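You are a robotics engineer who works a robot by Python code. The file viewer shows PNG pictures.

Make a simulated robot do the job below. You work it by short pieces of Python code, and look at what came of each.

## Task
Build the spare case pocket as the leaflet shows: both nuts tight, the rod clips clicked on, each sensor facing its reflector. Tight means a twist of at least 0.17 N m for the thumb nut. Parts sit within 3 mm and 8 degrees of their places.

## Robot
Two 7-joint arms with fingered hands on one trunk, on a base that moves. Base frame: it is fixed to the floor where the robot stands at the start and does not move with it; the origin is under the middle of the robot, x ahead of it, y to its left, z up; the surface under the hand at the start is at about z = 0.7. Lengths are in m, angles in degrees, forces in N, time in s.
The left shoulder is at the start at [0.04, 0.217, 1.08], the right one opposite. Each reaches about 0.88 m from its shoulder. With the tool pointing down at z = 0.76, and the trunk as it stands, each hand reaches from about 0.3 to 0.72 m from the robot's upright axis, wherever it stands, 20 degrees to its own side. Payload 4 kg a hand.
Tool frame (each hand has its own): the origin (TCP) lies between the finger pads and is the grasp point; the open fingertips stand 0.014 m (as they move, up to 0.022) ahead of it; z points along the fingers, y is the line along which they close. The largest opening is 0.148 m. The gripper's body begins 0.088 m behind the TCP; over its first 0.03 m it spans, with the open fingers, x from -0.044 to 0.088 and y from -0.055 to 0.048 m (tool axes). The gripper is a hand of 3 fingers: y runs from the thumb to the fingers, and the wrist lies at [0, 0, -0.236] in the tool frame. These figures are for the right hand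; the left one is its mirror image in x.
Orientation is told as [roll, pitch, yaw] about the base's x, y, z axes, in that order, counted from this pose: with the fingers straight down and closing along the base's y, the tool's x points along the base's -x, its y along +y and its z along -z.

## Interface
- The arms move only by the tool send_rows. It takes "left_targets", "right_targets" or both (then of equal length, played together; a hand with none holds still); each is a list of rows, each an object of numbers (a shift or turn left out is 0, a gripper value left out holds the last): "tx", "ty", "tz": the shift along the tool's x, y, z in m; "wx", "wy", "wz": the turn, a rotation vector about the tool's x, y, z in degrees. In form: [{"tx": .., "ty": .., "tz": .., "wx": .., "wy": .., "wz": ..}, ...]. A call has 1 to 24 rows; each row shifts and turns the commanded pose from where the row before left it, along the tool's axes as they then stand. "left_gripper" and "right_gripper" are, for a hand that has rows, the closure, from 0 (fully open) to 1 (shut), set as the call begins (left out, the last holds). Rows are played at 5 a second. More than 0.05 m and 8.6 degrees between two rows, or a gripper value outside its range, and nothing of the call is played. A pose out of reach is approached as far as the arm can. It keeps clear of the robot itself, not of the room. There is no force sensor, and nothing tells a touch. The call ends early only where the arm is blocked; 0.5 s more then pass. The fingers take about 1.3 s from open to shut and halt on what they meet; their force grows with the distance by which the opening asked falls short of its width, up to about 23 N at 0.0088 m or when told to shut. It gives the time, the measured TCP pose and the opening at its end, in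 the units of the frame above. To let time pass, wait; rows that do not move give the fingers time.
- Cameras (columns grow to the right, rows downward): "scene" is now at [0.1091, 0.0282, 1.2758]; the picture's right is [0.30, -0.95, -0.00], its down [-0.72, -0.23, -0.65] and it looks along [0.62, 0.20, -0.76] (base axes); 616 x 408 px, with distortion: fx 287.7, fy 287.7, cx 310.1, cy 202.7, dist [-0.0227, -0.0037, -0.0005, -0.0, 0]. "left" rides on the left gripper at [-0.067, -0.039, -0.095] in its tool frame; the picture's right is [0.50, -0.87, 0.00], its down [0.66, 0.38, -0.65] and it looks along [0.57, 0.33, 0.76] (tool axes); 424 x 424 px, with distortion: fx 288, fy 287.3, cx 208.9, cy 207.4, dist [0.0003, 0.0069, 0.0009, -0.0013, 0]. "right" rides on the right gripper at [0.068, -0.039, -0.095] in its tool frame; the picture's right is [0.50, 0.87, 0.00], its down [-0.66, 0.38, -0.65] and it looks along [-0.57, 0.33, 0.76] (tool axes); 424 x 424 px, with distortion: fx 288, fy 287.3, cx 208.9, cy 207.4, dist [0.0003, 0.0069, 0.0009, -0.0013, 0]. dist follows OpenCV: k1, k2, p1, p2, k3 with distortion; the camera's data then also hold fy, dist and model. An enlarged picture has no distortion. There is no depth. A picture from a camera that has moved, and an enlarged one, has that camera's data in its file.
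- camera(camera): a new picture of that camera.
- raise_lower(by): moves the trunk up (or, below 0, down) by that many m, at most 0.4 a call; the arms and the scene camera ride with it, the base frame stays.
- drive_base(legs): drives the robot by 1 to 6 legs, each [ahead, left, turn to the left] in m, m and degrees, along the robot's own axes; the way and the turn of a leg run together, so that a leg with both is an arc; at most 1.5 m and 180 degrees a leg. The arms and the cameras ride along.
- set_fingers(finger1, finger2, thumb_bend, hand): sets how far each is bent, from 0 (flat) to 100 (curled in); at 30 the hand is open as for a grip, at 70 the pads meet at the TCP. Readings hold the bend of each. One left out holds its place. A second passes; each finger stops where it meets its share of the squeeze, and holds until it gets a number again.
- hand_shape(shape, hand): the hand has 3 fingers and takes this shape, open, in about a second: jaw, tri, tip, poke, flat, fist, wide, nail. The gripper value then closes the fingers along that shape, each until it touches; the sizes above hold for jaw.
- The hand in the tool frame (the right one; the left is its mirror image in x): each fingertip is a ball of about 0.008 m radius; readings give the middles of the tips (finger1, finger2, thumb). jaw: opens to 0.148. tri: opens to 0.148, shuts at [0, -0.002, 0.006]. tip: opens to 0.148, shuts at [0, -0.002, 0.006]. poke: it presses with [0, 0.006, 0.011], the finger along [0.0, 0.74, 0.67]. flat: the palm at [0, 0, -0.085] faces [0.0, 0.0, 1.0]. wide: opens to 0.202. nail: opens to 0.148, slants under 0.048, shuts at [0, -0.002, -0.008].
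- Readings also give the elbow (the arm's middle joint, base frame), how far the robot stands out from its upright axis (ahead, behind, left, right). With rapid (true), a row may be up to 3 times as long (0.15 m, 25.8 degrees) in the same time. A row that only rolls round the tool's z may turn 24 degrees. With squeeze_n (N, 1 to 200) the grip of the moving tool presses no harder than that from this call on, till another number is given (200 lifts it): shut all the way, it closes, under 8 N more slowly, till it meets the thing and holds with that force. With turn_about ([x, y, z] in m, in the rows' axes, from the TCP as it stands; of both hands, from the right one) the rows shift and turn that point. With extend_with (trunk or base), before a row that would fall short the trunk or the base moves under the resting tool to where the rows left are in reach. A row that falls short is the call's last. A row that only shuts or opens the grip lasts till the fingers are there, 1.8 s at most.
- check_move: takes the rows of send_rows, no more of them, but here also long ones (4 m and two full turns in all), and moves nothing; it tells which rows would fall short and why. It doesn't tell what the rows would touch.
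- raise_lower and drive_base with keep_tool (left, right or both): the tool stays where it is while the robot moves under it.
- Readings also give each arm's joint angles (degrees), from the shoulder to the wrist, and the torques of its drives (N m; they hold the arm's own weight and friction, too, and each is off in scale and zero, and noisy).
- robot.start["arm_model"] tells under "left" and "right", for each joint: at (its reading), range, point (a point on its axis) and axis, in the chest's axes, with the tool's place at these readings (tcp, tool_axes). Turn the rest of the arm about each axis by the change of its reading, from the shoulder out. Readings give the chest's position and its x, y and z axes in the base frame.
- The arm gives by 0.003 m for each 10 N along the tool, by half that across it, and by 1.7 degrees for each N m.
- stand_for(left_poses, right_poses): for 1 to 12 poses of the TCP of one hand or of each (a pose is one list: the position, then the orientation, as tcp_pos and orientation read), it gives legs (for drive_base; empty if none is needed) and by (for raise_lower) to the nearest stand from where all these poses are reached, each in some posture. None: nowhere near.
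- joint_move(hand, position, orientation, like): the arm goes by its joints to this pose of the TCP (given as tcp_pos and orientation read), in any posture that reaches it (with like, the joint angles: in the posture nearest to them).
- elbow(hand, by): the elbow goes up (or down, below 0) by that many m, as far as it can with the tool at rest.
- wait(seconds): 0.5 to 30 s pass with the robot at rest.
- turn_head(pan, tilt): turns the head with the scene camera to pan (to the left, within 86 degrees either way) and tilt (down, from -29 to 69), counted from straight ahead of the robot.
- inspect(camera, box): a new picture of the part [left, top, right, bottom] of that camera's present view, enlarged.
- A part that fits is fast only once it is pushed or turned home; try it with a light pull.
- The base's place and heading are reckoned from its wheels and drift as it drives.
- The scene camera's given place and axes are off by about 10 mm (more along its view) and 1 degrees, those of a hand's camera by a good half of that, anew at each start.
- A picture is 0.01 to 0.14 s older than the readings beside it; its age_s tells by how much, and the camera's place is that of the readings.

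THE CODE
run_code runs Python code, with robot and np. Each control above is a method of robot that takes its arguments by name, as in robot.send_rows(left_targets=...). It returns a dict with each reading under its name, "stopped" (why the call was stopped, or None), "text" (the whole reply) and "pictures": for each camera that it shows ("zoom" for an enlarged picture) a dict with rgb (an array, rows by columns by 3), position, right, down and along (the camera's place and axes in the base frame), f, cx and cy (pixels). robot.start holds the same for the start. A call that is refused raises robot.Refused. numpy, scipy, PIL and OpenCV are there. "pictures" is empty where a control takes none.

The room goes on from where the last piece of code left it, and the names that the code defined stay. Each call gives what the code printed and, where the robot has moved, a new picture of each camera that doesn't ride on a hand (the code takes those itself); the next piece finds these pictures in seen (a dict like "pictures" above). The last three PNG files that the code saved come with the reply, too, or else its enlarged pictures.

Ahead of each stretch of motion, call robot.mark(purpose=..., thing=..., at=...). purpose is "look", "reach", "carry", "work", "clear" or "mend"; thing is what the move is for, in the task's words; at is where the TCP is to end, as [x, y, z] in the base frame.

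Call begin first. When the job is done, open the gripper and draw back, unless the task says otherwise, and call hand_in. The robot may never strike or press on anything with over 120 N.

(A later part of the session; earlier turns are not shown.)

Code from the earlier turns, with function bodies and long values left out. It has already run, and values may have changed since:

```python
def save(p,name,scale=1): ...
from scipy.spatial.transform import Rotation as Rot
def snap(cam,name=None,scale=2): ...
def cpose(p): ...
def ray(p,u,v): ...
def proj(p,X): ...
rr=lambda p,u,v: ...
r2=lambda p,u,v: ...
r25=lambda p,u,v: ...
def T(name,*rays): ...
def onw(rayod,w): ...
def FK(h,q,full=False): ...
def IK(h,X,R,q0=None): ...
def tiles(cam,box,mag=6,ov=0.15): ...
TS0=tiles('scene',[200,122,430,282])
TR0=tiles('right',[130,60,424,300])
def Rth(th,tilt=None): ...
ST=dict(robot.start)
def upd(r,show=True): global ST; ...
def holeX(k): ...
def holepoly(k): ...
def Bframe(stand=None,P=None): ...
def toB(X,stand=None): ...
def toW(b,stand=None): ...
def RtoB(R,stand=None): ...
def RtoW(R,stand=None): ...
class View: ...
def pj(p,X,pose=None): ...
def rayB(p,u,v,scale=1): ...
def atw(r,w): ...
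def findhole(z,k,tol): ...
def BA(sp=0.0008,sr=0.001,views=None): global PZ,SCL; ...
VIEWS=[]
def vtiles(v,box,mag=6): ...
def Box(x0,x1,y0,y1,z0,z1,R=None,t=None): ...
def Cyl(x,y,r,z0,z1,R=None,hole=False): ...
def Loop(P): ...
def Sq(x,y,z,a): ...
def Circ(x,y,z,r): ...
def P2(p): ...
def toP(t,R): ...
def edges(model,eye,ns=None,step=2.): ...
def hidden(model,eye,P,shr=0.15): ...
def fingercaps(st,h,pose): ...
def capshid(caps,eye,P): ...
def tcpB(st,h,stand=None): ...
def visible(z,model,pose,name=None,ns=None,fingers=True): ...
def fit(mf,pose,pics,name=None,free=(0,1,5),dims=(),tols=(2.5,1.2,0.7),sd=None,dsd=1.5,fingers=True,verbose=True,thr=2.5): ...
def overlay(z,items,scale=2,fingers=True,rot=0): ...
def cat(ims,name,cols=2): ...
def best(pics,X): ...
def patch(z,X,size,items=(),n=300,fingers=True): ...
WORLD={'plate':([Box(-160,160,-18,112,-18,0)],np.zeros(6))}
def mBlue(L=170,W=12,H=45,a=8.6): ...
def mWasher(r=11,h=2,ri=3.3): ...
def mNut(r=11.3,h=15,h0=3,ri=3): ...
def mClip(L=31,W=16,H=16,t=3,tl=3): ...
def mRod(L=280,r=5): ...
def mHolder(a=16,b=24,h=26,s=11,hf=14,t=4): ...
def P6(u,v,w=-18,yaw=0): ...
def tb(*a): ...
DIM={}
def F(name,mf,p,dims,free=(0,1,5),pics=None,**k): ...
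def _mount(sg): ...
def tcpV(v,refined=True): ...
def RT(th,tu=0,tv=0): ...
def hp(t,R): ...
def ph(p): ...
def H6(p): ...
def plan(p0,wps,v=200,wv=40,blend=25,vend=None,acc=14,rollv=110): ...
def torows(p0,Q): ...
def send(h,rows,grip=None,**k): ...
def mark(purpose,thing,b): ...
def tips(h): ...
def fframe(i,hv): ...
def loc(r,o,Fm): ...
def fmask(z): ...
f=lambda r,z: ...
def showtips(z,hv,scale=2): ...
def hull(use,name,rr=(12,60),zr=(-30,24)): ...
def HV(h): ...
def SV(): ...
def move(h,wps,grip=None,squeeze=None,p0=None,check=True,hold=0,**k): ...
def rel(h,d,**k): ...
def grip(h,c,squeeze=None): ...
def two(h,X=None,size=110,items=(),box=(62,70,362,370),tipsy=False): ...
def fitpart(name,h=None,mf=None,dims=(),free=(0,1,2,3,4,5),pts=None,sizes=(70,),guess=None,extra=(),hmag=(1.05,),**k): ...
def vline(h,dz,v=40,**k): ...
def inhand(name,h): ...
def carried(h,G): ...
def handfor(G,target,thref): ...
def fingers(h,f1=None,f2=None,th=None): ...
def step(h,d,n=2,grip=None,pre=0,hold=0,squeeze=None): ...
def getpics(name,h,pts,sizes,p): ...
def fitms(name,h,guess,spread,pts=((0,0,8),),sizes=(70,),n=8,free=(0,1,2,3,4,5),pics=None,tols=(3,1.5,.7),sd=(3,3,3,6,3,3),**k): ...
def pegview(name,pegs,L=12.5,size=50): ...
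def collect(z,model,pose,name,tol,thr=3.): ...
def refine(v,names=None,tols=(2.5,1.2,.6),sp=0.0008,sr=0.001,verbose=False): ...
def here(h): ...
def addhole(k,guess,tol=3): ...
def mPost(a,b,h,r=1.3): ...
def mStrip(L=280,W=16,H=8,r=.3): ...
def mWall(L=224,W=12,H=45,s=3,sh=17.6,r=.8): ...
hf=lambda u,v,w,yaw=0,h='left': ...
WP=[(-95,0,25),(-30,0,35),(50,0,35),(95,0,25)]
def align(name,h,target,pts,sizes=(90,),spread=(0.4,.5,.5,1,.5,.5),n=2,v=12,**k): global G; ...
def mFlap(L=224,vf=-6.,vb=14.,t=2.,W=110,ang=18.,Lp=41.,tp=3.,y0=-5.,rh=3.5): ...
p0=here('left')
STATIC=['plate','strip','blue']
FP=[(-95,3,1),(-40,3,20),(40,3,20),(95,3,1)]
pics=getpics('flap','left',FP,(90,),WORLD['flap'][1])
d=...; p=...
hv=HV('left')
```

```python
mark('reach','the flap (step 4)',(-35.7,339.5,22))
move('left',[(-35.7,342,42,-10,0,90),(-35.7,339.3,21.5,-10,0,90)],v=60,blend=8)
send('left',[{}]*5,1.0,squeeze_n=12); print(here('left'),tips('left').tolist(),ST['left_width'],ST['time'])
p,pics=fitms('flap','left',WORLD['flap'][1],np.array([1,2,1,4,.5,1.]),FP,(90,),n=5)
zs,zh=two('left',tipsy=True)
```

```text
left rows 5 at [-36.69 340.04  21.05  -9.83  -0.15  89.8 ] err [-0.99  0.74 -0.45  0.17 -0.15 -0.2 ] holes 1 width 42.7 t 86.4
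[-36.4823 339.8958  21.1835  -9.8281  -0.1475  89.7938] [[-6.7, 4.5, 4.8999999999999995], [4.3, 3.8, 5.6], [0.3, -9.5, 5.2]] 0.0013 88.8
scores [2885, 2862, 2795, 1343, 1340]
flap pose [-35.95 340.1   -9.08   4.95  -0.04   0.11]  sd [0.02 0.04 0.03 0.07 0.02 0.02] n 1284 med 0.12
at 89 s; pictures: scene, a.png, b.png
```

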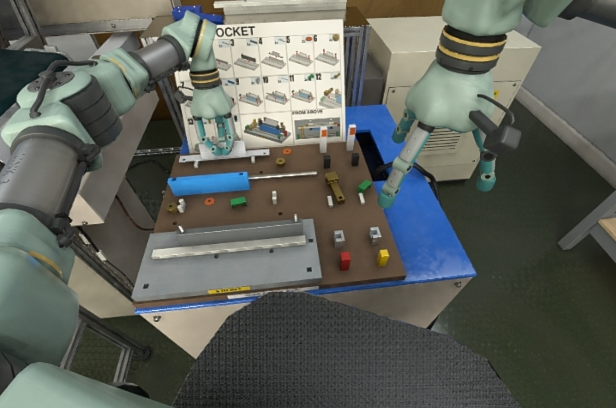

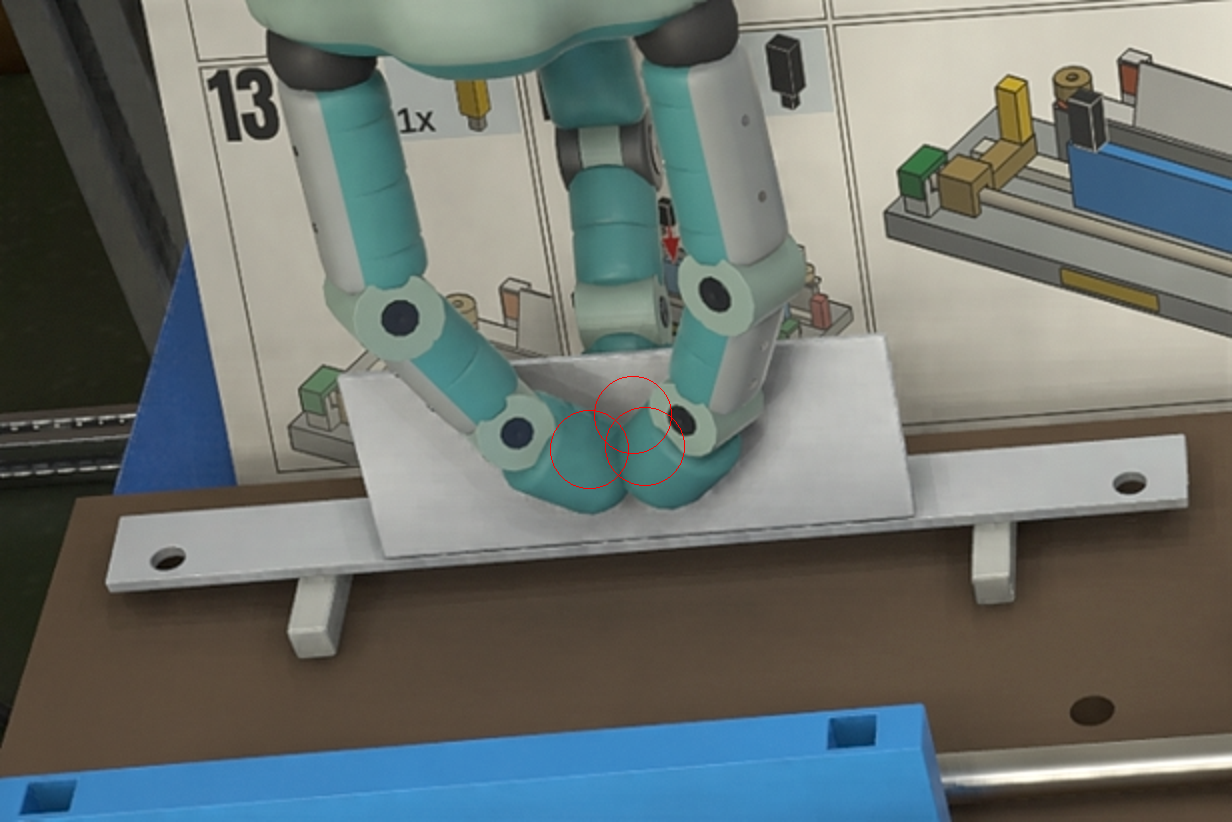

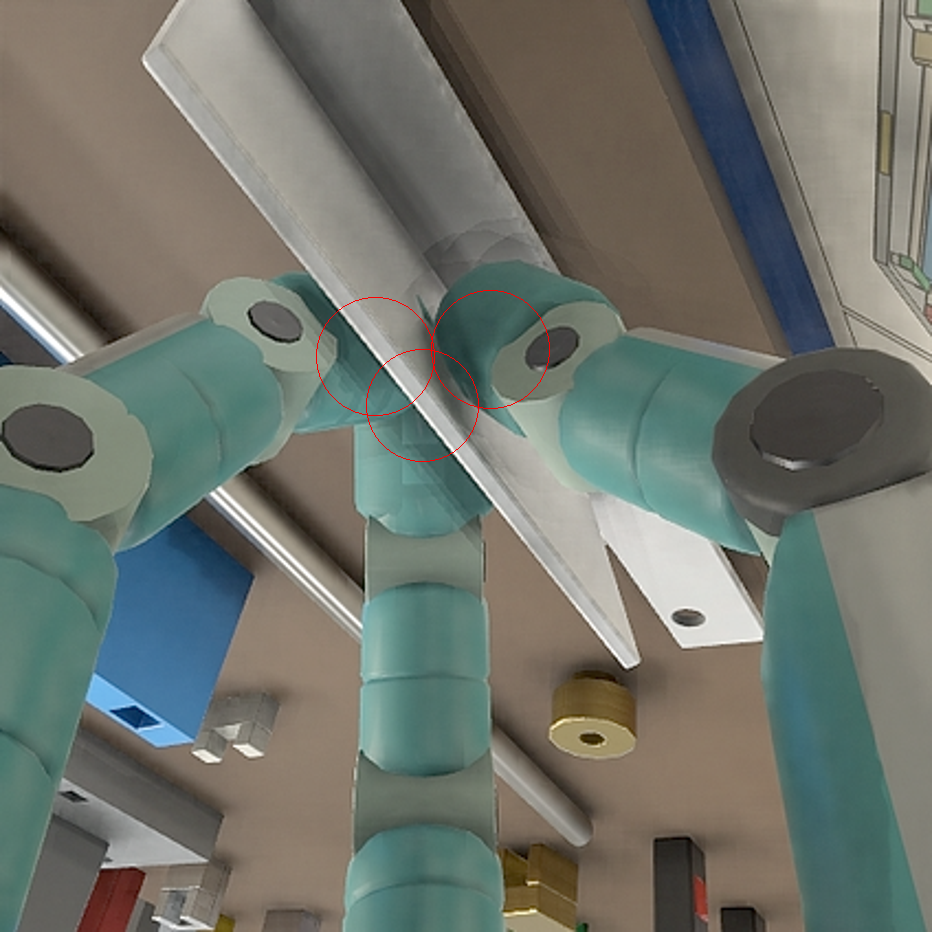

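```python
G=inhand('flap','left'); mark('carry','the flap (step 4)',(25,76,76))
p0=here('left')
move('left',[p0+[0,-3,62,0,0,0],hf(20,90,98),hf(25,74.5,70)],v=150,acc=8,blend=(30,14))
g=carried('left',G); print('expected',g,tips('left').tolist())
p,pics=fitms('flap','left',g,np.array([1,2,1,4,1.5,1.]),FP,(90,),n=6)
pegview('flap',[(-100,0,0),(100,0,0)],L=0)
```

```text
left rows 16 at [ 24.64  76.47 100.46 -14.88   0.2   89.88] err [ 0.14 -0.44  0.29 -0.1   0.28  0.18] holes 2 width 1.3 t 92.4
expected [24.9775 74.0032 70.296  -0.1051  0.3201  0.1418] [[-6.7, 4.5, 4.8999999999999995], [4.3, 3.8, 5.6], [0.3, -9.5, 5.2]]
scores [3077, 3077, 2864, 2470, 2269, 2214]
flap pose [25.77 74.37 70.46  0.54 -0.16  0.38]  sd [0.02 0.03 0.03 0.07 0.02 0.02] n 1042 med 0.14
peg root [-74.23  73.71  70.17] tip [-74.23  73.71  70.17]
peg root [125.76  75.04  70.74] tip [125.76  75.04  70.74]
at 92 s; pictures: scene, a.png
```

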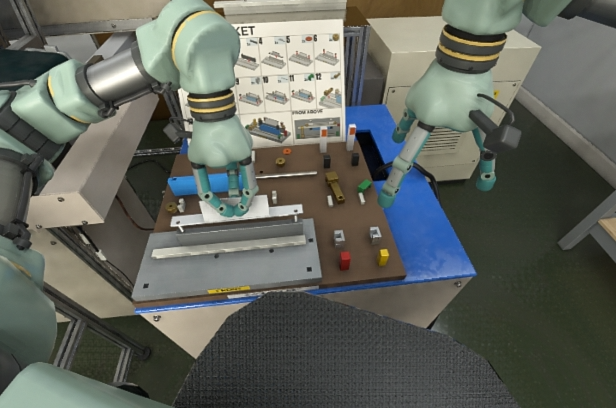

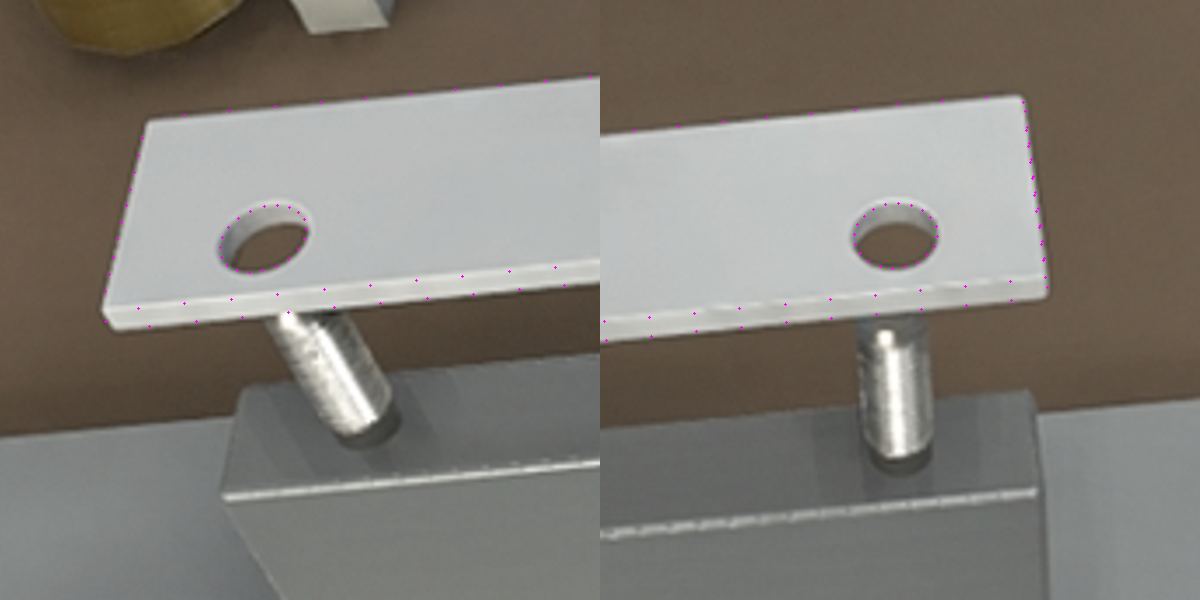

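```python
p,pics=align('flap','left',[24.7,74.5,65.5,0,0,-0.19],FP)
pegview('flap',[(-100,0,0),(100,0,0)],L=0)
```

```text
left rows 3 at [ 23.04  77.43  95.   -15.01   0.19  89.38] err [-0.64  0.55 -0.49  0.4  -0.32  0.05] holes 2 width 1.3 t 93.4
scores [2942, 2941]
flap pose [24.28 75.31 64.99  0.52 -0.22 -0.13]  sd [0.02 0.03 0.03 0.07 0.02 0.02] n 1028 med 0.15
peg root [-75.72  75.54  64.61] tip [-75.72  75.54  64.61]
peg root [124.28  75.07  65.37] tip [124.28  75.07  65.37]
at 93 s; pictures: scene, a.png
```

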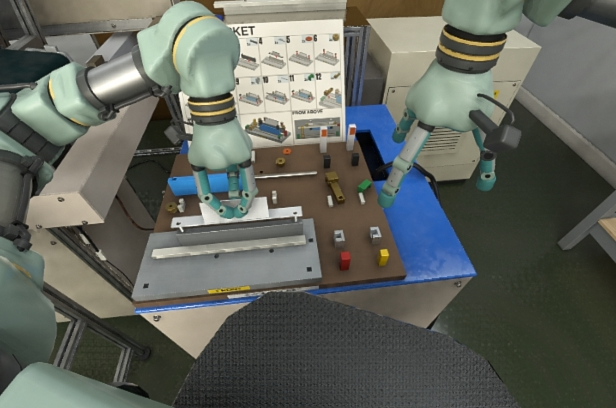

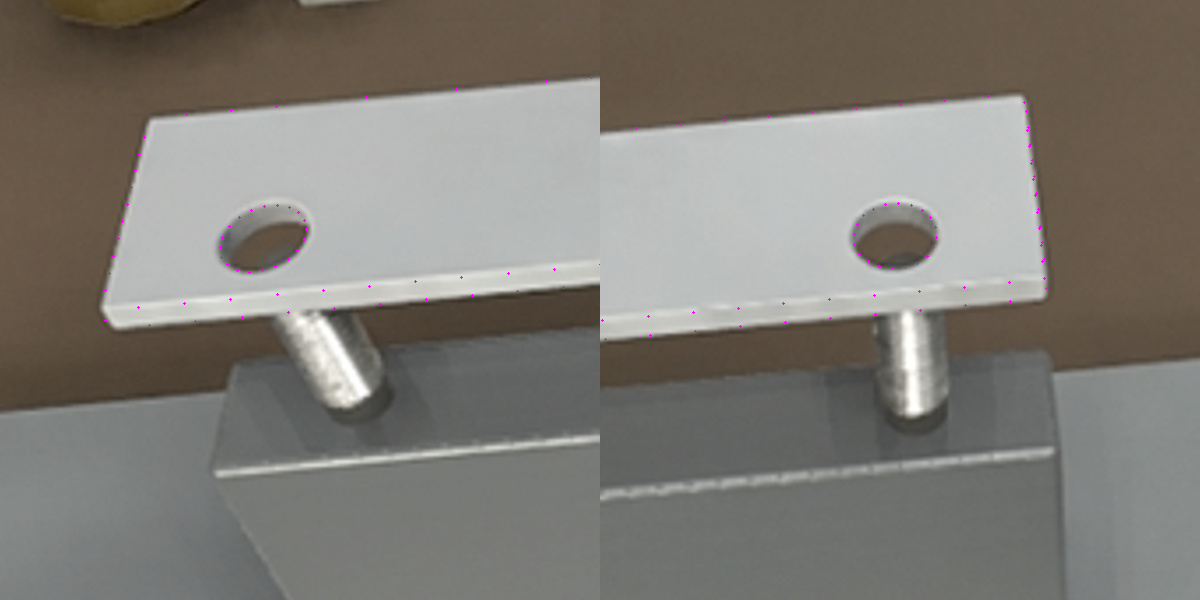

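```python
p0=here('left'); move('left',[p0+[0.5,-0.9,-0.6,0,0,0],p0+[0.5,-0.9,-7,0,0,0]],v=10,blend=.4)
g=WORLD['flap'][1]+[.5,-.8,-5.5,0,0,0]
p,pics=fitms('flap','left',g,np.array([0.3,.5,2,1.5,1,.3]),FP,(90,),n=4)
pegview('flap',[(-100,0,0),(100,0,0)],L=0)
```

```text
left rows 5 at [ 24.48  76.2   88.21 -15.64   0.27  89.34] err [ 0.93 -0.33  0.21 -0.62  0.08 -0.04] holes 2 width 1.3 t 94.7
scores [2875, 2867, 2865, 2858]
flap pose [25.59 73.71 58.12 -0.06 -0.2  -0.19]  sd [0.02 0.03 0.03 0.07 0.02 0.02] n 1001 med 0.14
peg root [-74.41  74.05  57.78] tip [-74.41  74.05  57.78]
peg root [125.59  73.37  58.47] tip [125.59  73.37  58.47]
at 95 s; pictures: scene, a.png
```

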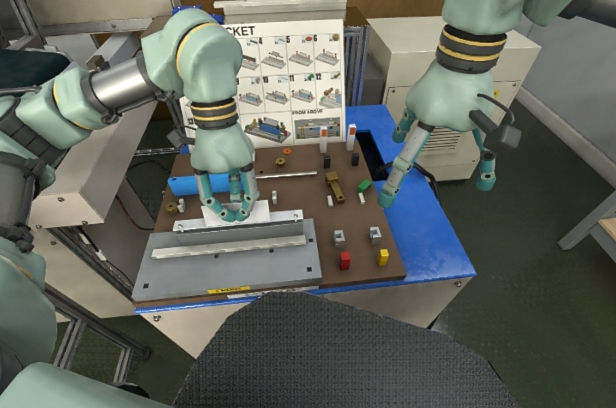

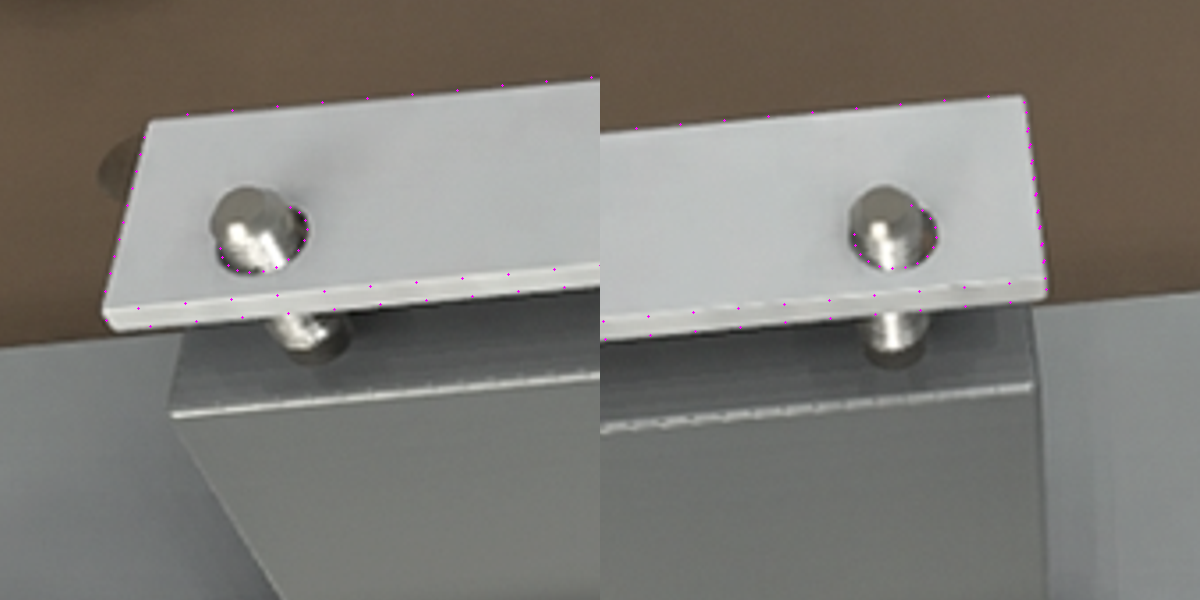

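```python
p0=here('left'); move('left',[p0+[-0.3,0.4,-3,0,0,0],p0+[-0.4,0.5,-14,0,0,0]],v=20,blend=1)
p,pics=fitms('flap','left',[25,74.3,45.1,0,0,-.2],np.array([0.3,.5,1,1.5,.5,.2]),FP,(90,),n=3)
pegview('flap',[(-100,0,0),(100,0,0)],L=0)
def mWasher(r=10.5,h=2,ri=3.3): return [Cyl(0,0,r,0,h),Circ(0,0,h,ri)]
WORLD['washer1']=(mWasher(),P6(-55,197)); WORLD['washer2']=(mWasher(),WORLD['washer2'][1])
zw=[z for z in VIEWS[0].pics[:0]]
sv=SV(); z=sv.span([-55,197,-16],90); overlay(z,[('washer1',*WORLD['washer1'])],2).save('b.png')
```

```text
left rows 4 at [ 24.33  76.86  75.55 -15.55   0.29  89.37] err [0.26 0.16 1.34 0.08 0.02 0.03] holes 1 width 1.6 t 95.7
scores [2895, 2894, 2891]
flap pose [25.37 74.62 45.73  0.14 -0.03 -0.24]  sd [0.02 0.03 0.03 0.07 0.02 0.02] n 1017 med 0.10
peg root [-74.62  75.04  45.67] tip [-74.62  75.04  45.67]
peg root [125.37  74.21  45.78] tip [125.37  74.21  45.78]
at 96 s; pictures: scene, a.png, b.png
```

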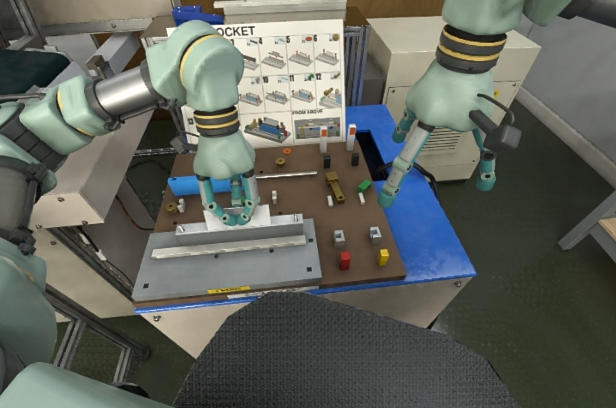

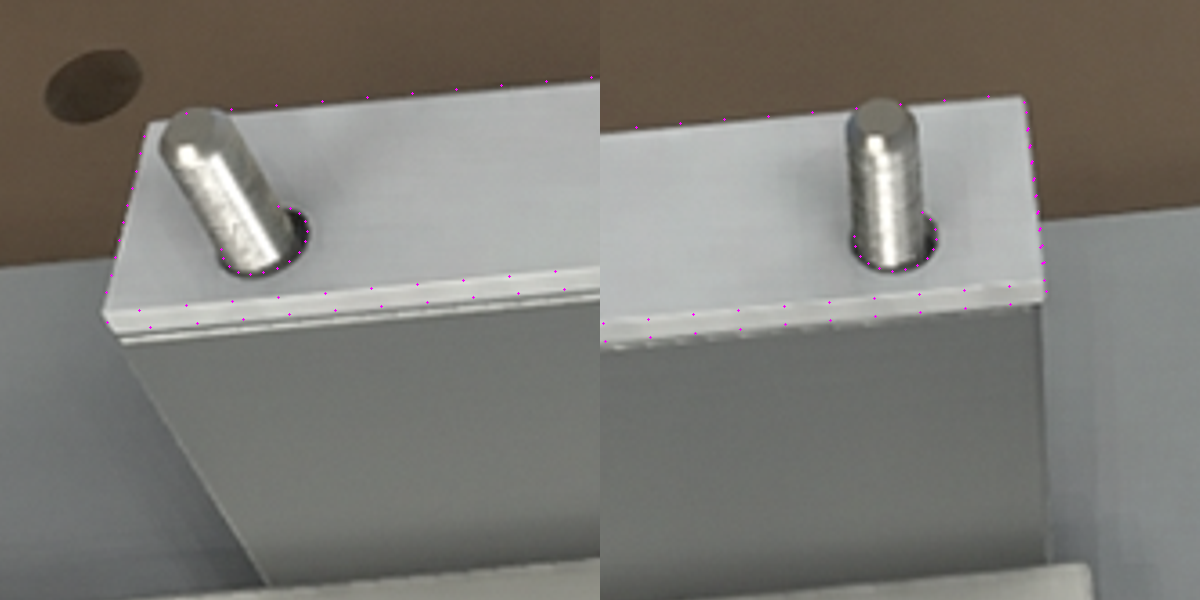

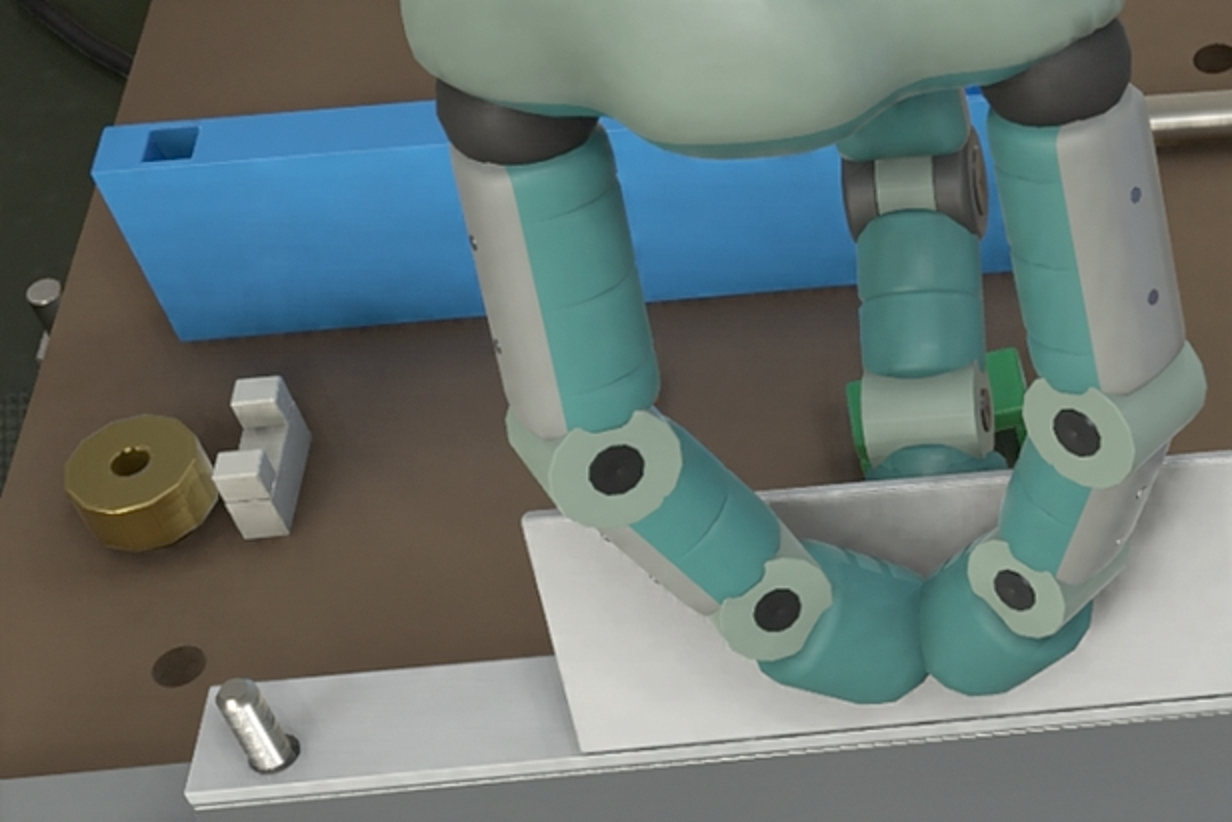

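```python
mark('clear','the flap (step 4)',(30,90,115))
upd(robot.hand_shape(shape='nail',hand='left'))
p,pics=fitpart('flap','left',pts=FP,sizes=(90,)); STATIC.append('flap')
mark('reach','the washer in the back row (step 5)',(121.4,352.6,-14))
move('left',[(30,95,125,-10,0,85),(121.4,345,60,0,0,38),(121.4,352.6,12,38)],grip=0.79,blend=(25,25))
print(tips('left').tolist())
p,pics=fitpart('washer2','left',pts=[(0,0,2)],sizes=(50,),free=(0,1,2),tols=(2,1,.5))
zs,zh=two('left',tipsy=True)
sv=SV(); z=sv.span([-55,197,-16],90); p,d=fit(mWasher(),P6(-55,197),[z],'washer1',free=(0,1),tols=(5,3,1,.5)); WORLD['washer1']=(mWasher(),p); overlay(z,[('washer1',*WORLD['washer1'])],1).save('c.png')
```

```text
flap pose [24.98 74.82 45.72  0.69  0.19 -0.14]  sd [0.02 0.02 0.02 0.04 0.02 0.02] n 1299 med 0.08
left rows 12 at [123.45 352.2   12.07   0.15   0.09  38.05] err [ 2.05 -0.4   0.07  0.15  0.09  0.05] holes 3 width 31.7 t 99.7
[[-20.0, 12.200000000000001, -8.1], [19.900000000000002, 11.299999999999999, -8.4], [-0.2, -23.900000000000002, -7.6]]
washer2 pose [121.58 352.2  -17.8    0.     0.     0.  ]  sd [0.04 0.04 0.06] n 113 med 0.08
washer1 pose [-54.59 194.98 -18.     0.     0.     0.  ]  sd [0.14 0.19] n 17 med 0.21
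at 100 s; pictures: scene, a.png, b.png, c.png
```

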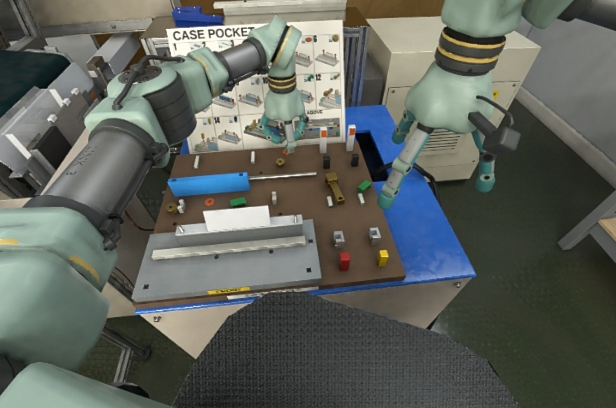

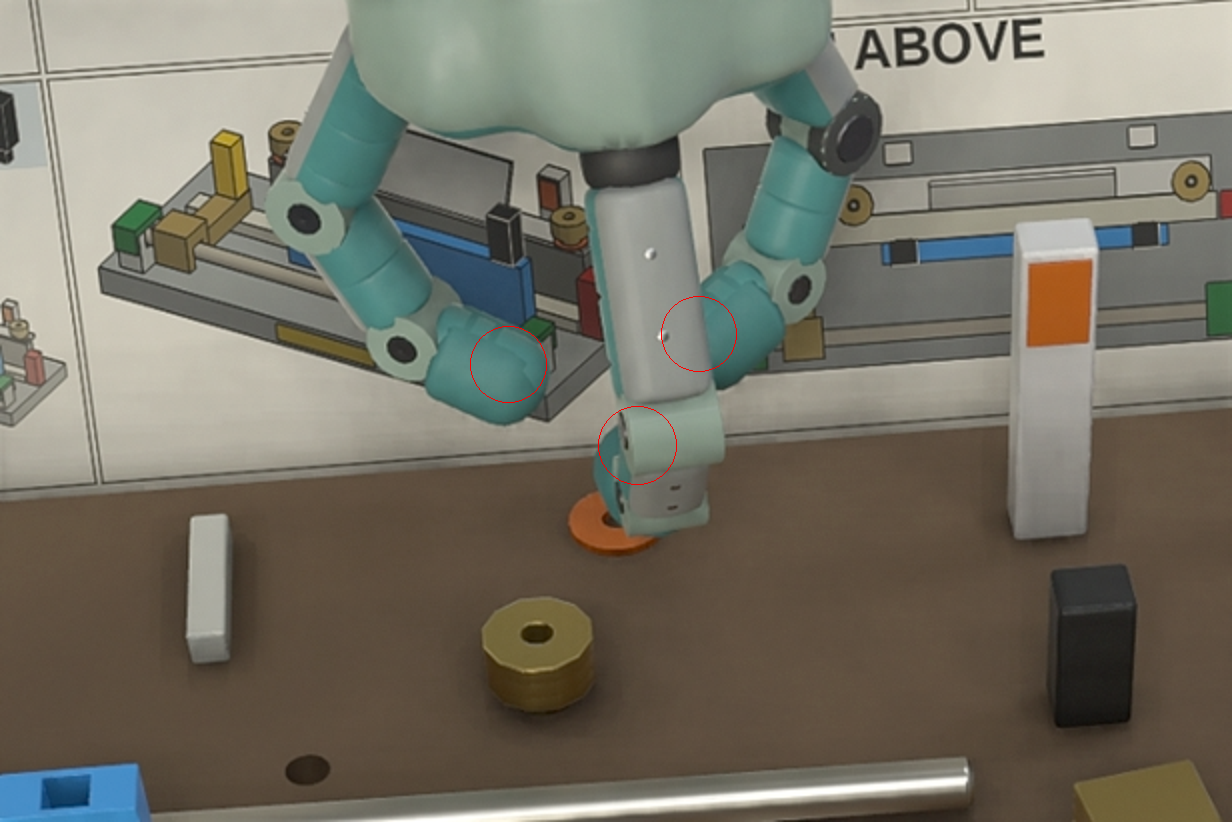

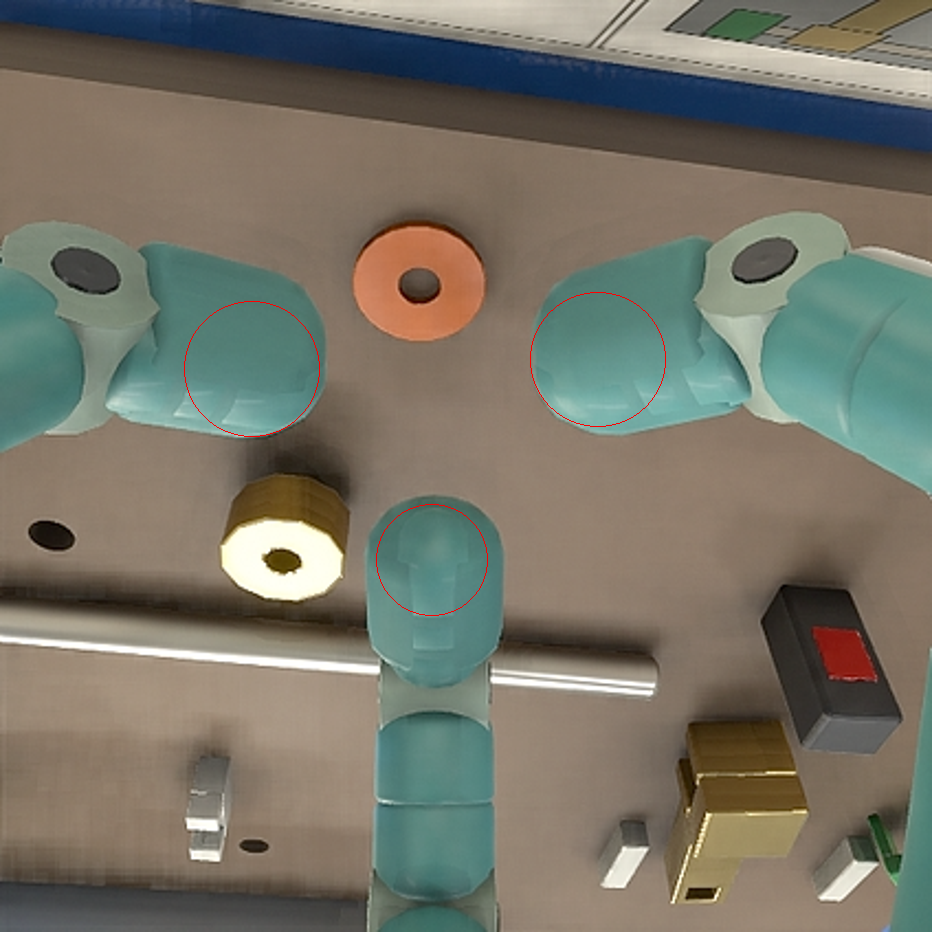

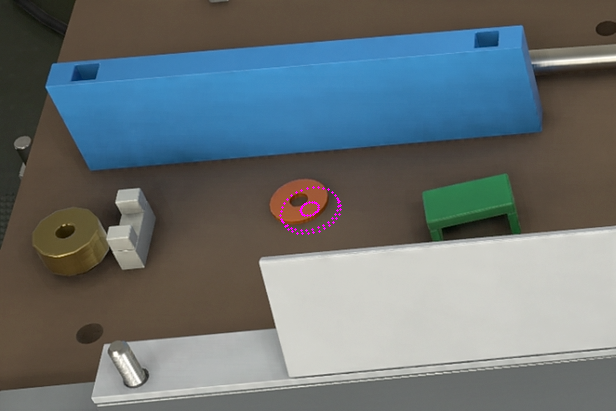

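```python
move('left',[(121.6,352.2,0,38),(121.6,352.2,-17,38)],v=35,blend=3); print(tips('left').tolist())
zs,zh=two('left',tipsy=True)
```

```text
left rows 5 at [121.86 353.04 -17.26   0.    -0.05  37.76] err [ 0.26  0.84 -0.26  0.   -0.05 -0.24] holes 2 width 31.7 t 101.0
[[-20.0, 12.200000000000001, -8.1], [19.900000000000002, 11.299999999999999, -8.4], [-0.2, -23.900000000000002, -7.6]]
at 101 s; pictures: scene, a.png, b.png
```

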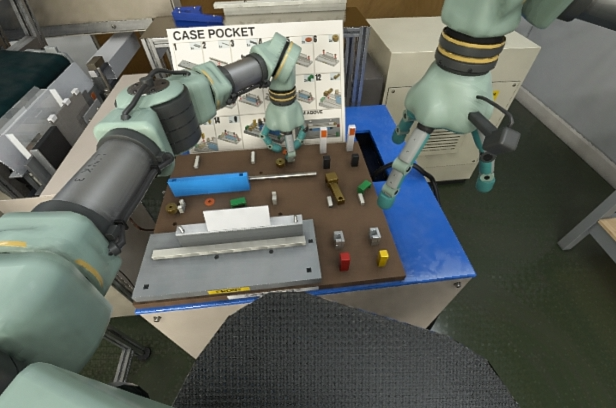

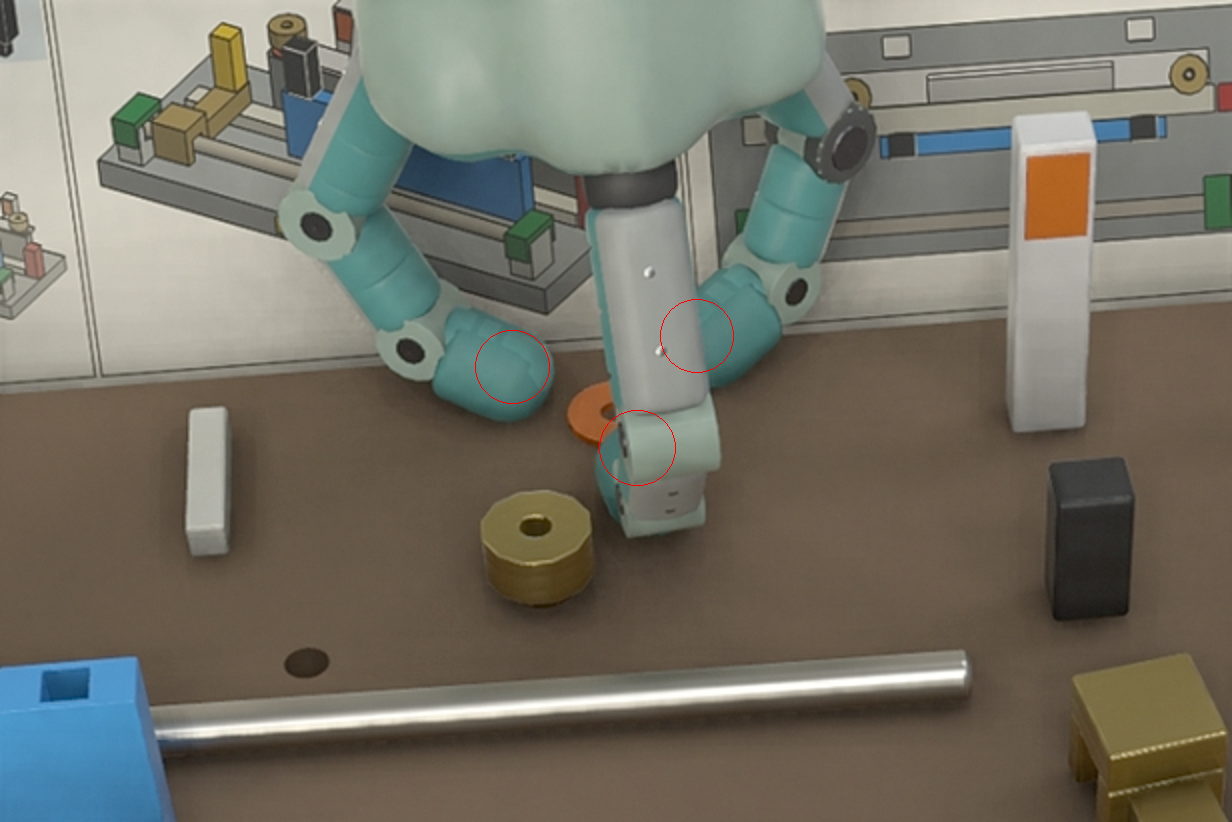

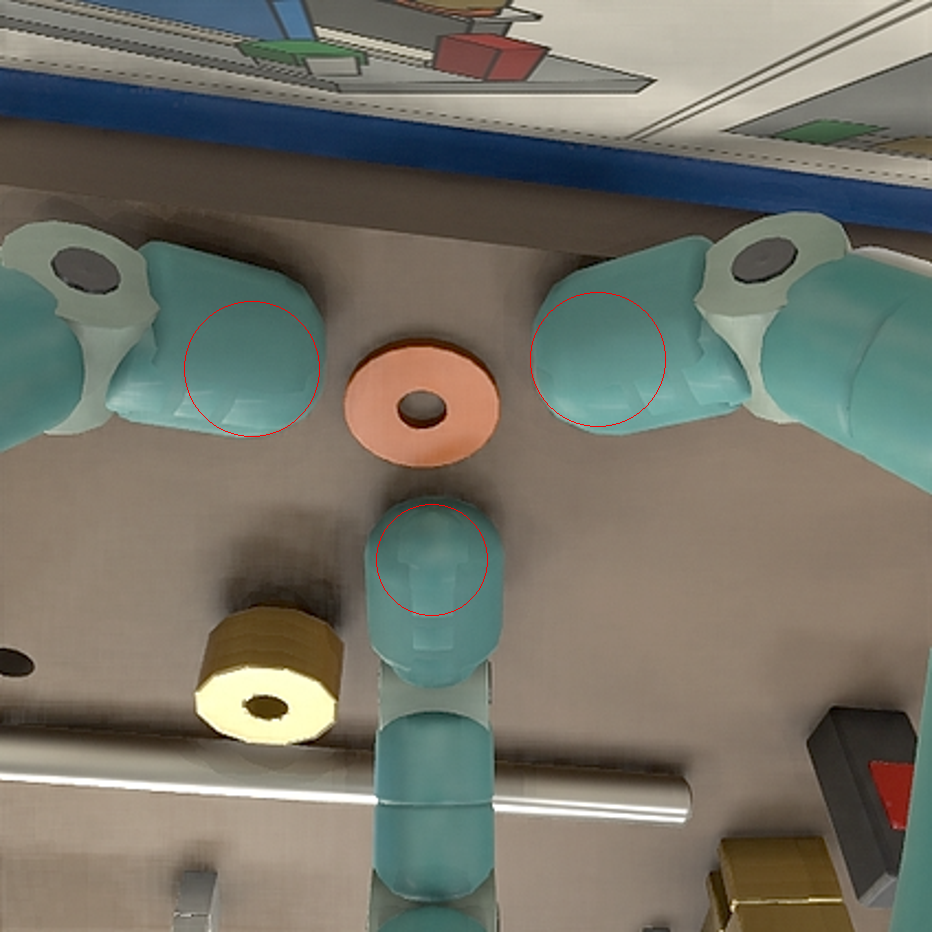

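```python
def wz(h,name='washer2'):
    hv=HV(h); m,p=WORLD[name]; z=hv.span(p[:3],45); q,_=fit(m,p,[z],name,free=(0,1,2),tols=(2,1,.5),verbose=False); t,R=tcpV(hv); return np.round(R.T@(q[:3]-t),2),np.round(q[:3]-t,2)
print(wz('left'))
step('left',(-0.2,-0.6,-2.5),n=2); print(wz('left'),tips('left').tolist())
save(HV('left').full,'a.png',1)
```

```text
no data
(array([2.83, 2.66, 3.83]), array([-0.36, -3.87, -3.83]))
left step [-0.2 -0.6 -2.5  0.   0.   0. ] at [121.96 352.31 -17.59   0.11  -0.02  37.65] moved [ 0.1  -0.73 -0.32  0.11  0.03 -0.1 ] width 31.7 t 101.7
no data
(array([2.22, 2.35, 3.6 ]), array([-0.51, -3.18, -3.61])) [[-20.299999999999997, 11.799999999999999, -8.5], [19.900000000000002, 11.299999999999999, -8.4], [-0.2, -23.900000000000002, -7.6]]
at 102 s; pictures: scene, a.png
```

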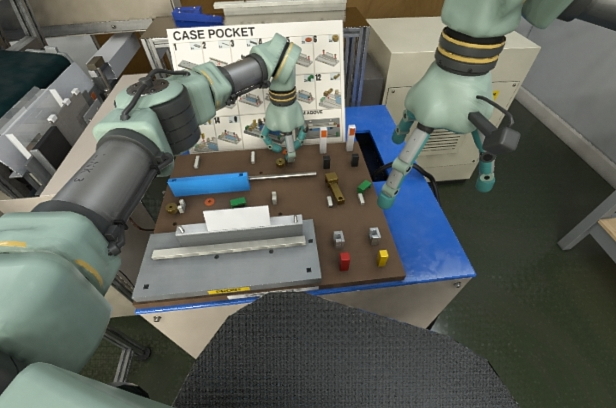

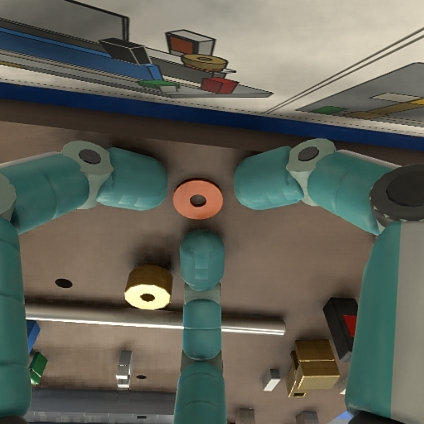

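```python
step('left',(0,0,1.0),n=1,grip=1.0,squeeze=5,hold=5); print(tips('left').tolist())
zs,zh=two('left',tipsy=True,box=(112,110,312,310),size=70)
```

```text
left step [0. 0. 1. 0. 0. 0.] at [120.74 352.04 -16.79   0.07  -0.    37.69] moved [-1.23 -0.27  0.8  -0.04  0.02  0.04] width 13.4 t 103.0
[[-13.100000000000001, 6.4, -8.3], [13.4, 6.8, -8.1], [0.2, -16.299999999999997, -7.9]]
at 103 s; pictures: scene, a.png, b.png
```

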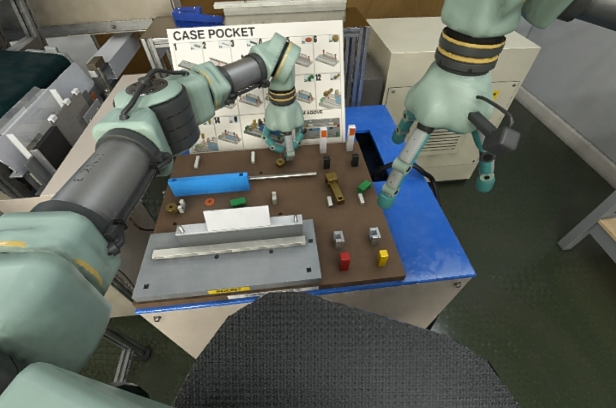

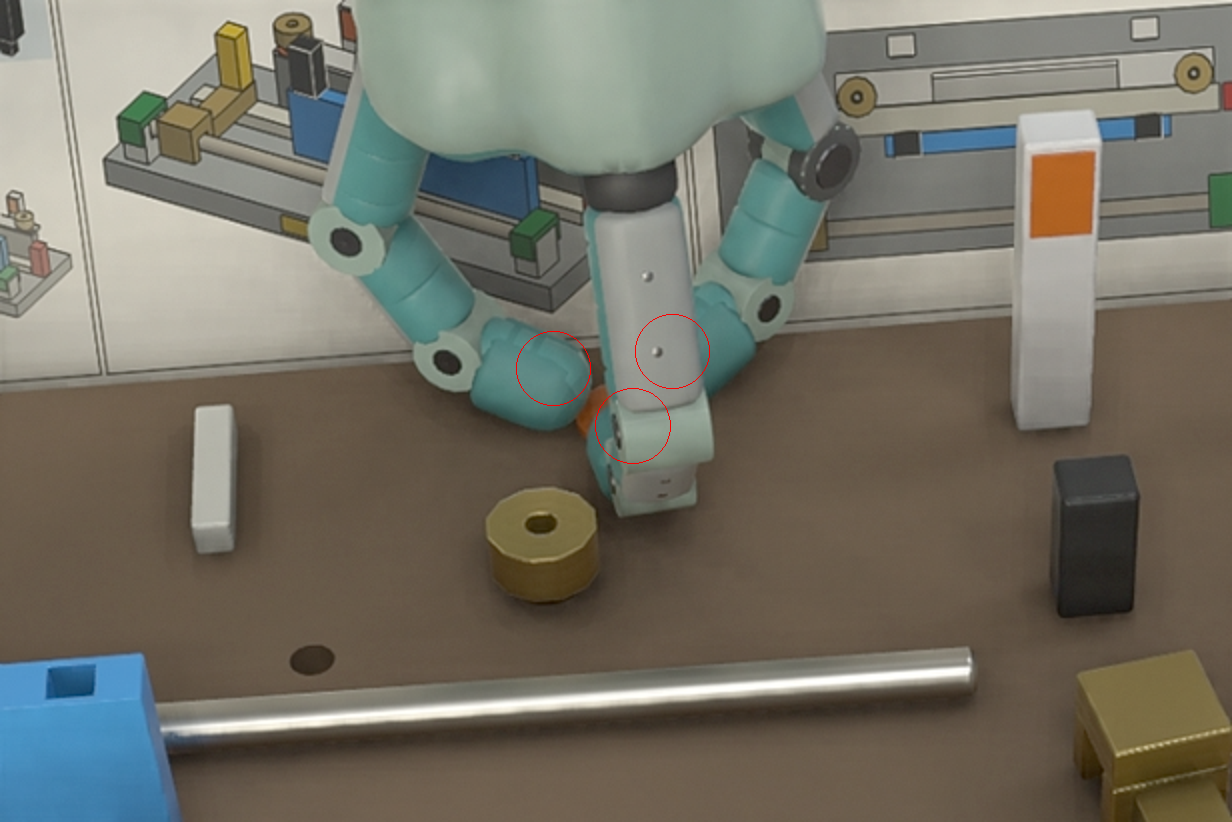

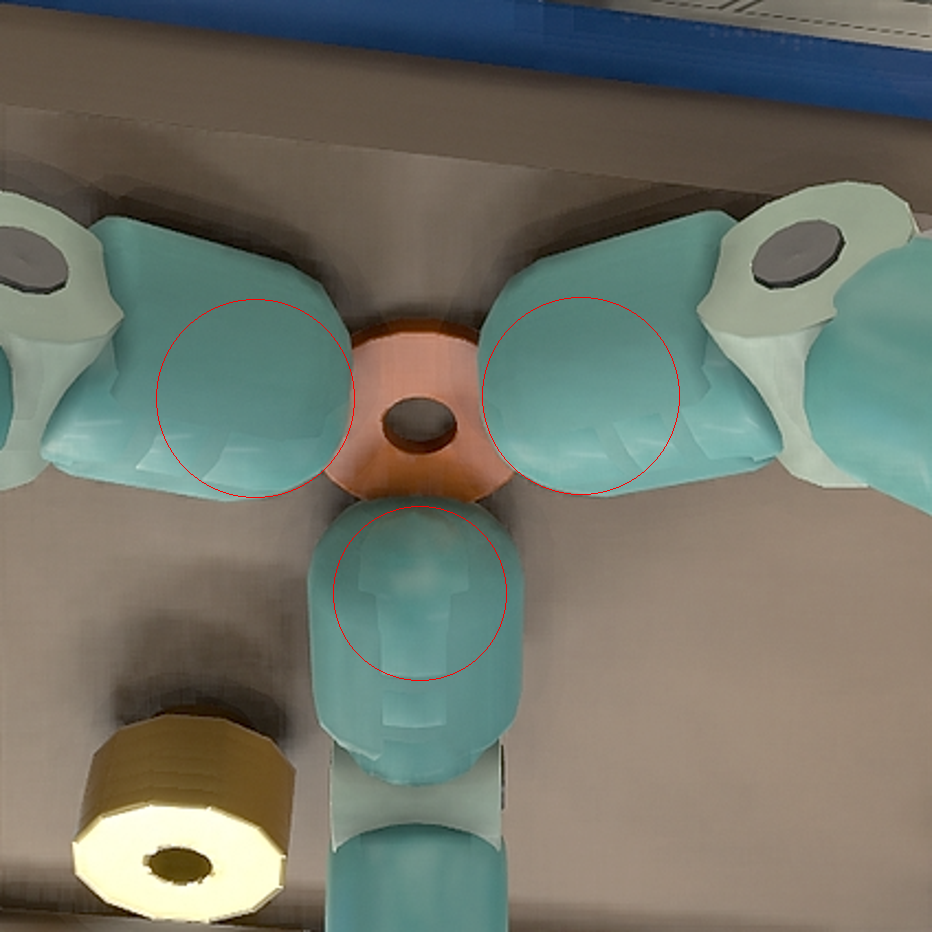

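```python
mark('carry','washer onto the right stud (step 5)',(124.7,74.3,62))
step('left',(0,0,40),n=5); print(tips('left').tolist())
zs,zh=two('left',tipsy=True,box=(112,110,312,310),size=70)
```

```text
left step [ 0.  0. 40.  0.  0.  0.] at [121.1  351.73  21.53   0.03   0.02  37.63] moved [ 0.36 -0.31 38.32 -0.03  0.02 -0.06] width 13.7 t 104.4
[[-13.100000000000001, 6.4, -8.3], [13.4, 6.8, -8.1], [0.2, -16.299999999999997, -7.9]]
at 104 s; pictures: scene, a.png, b.png
```

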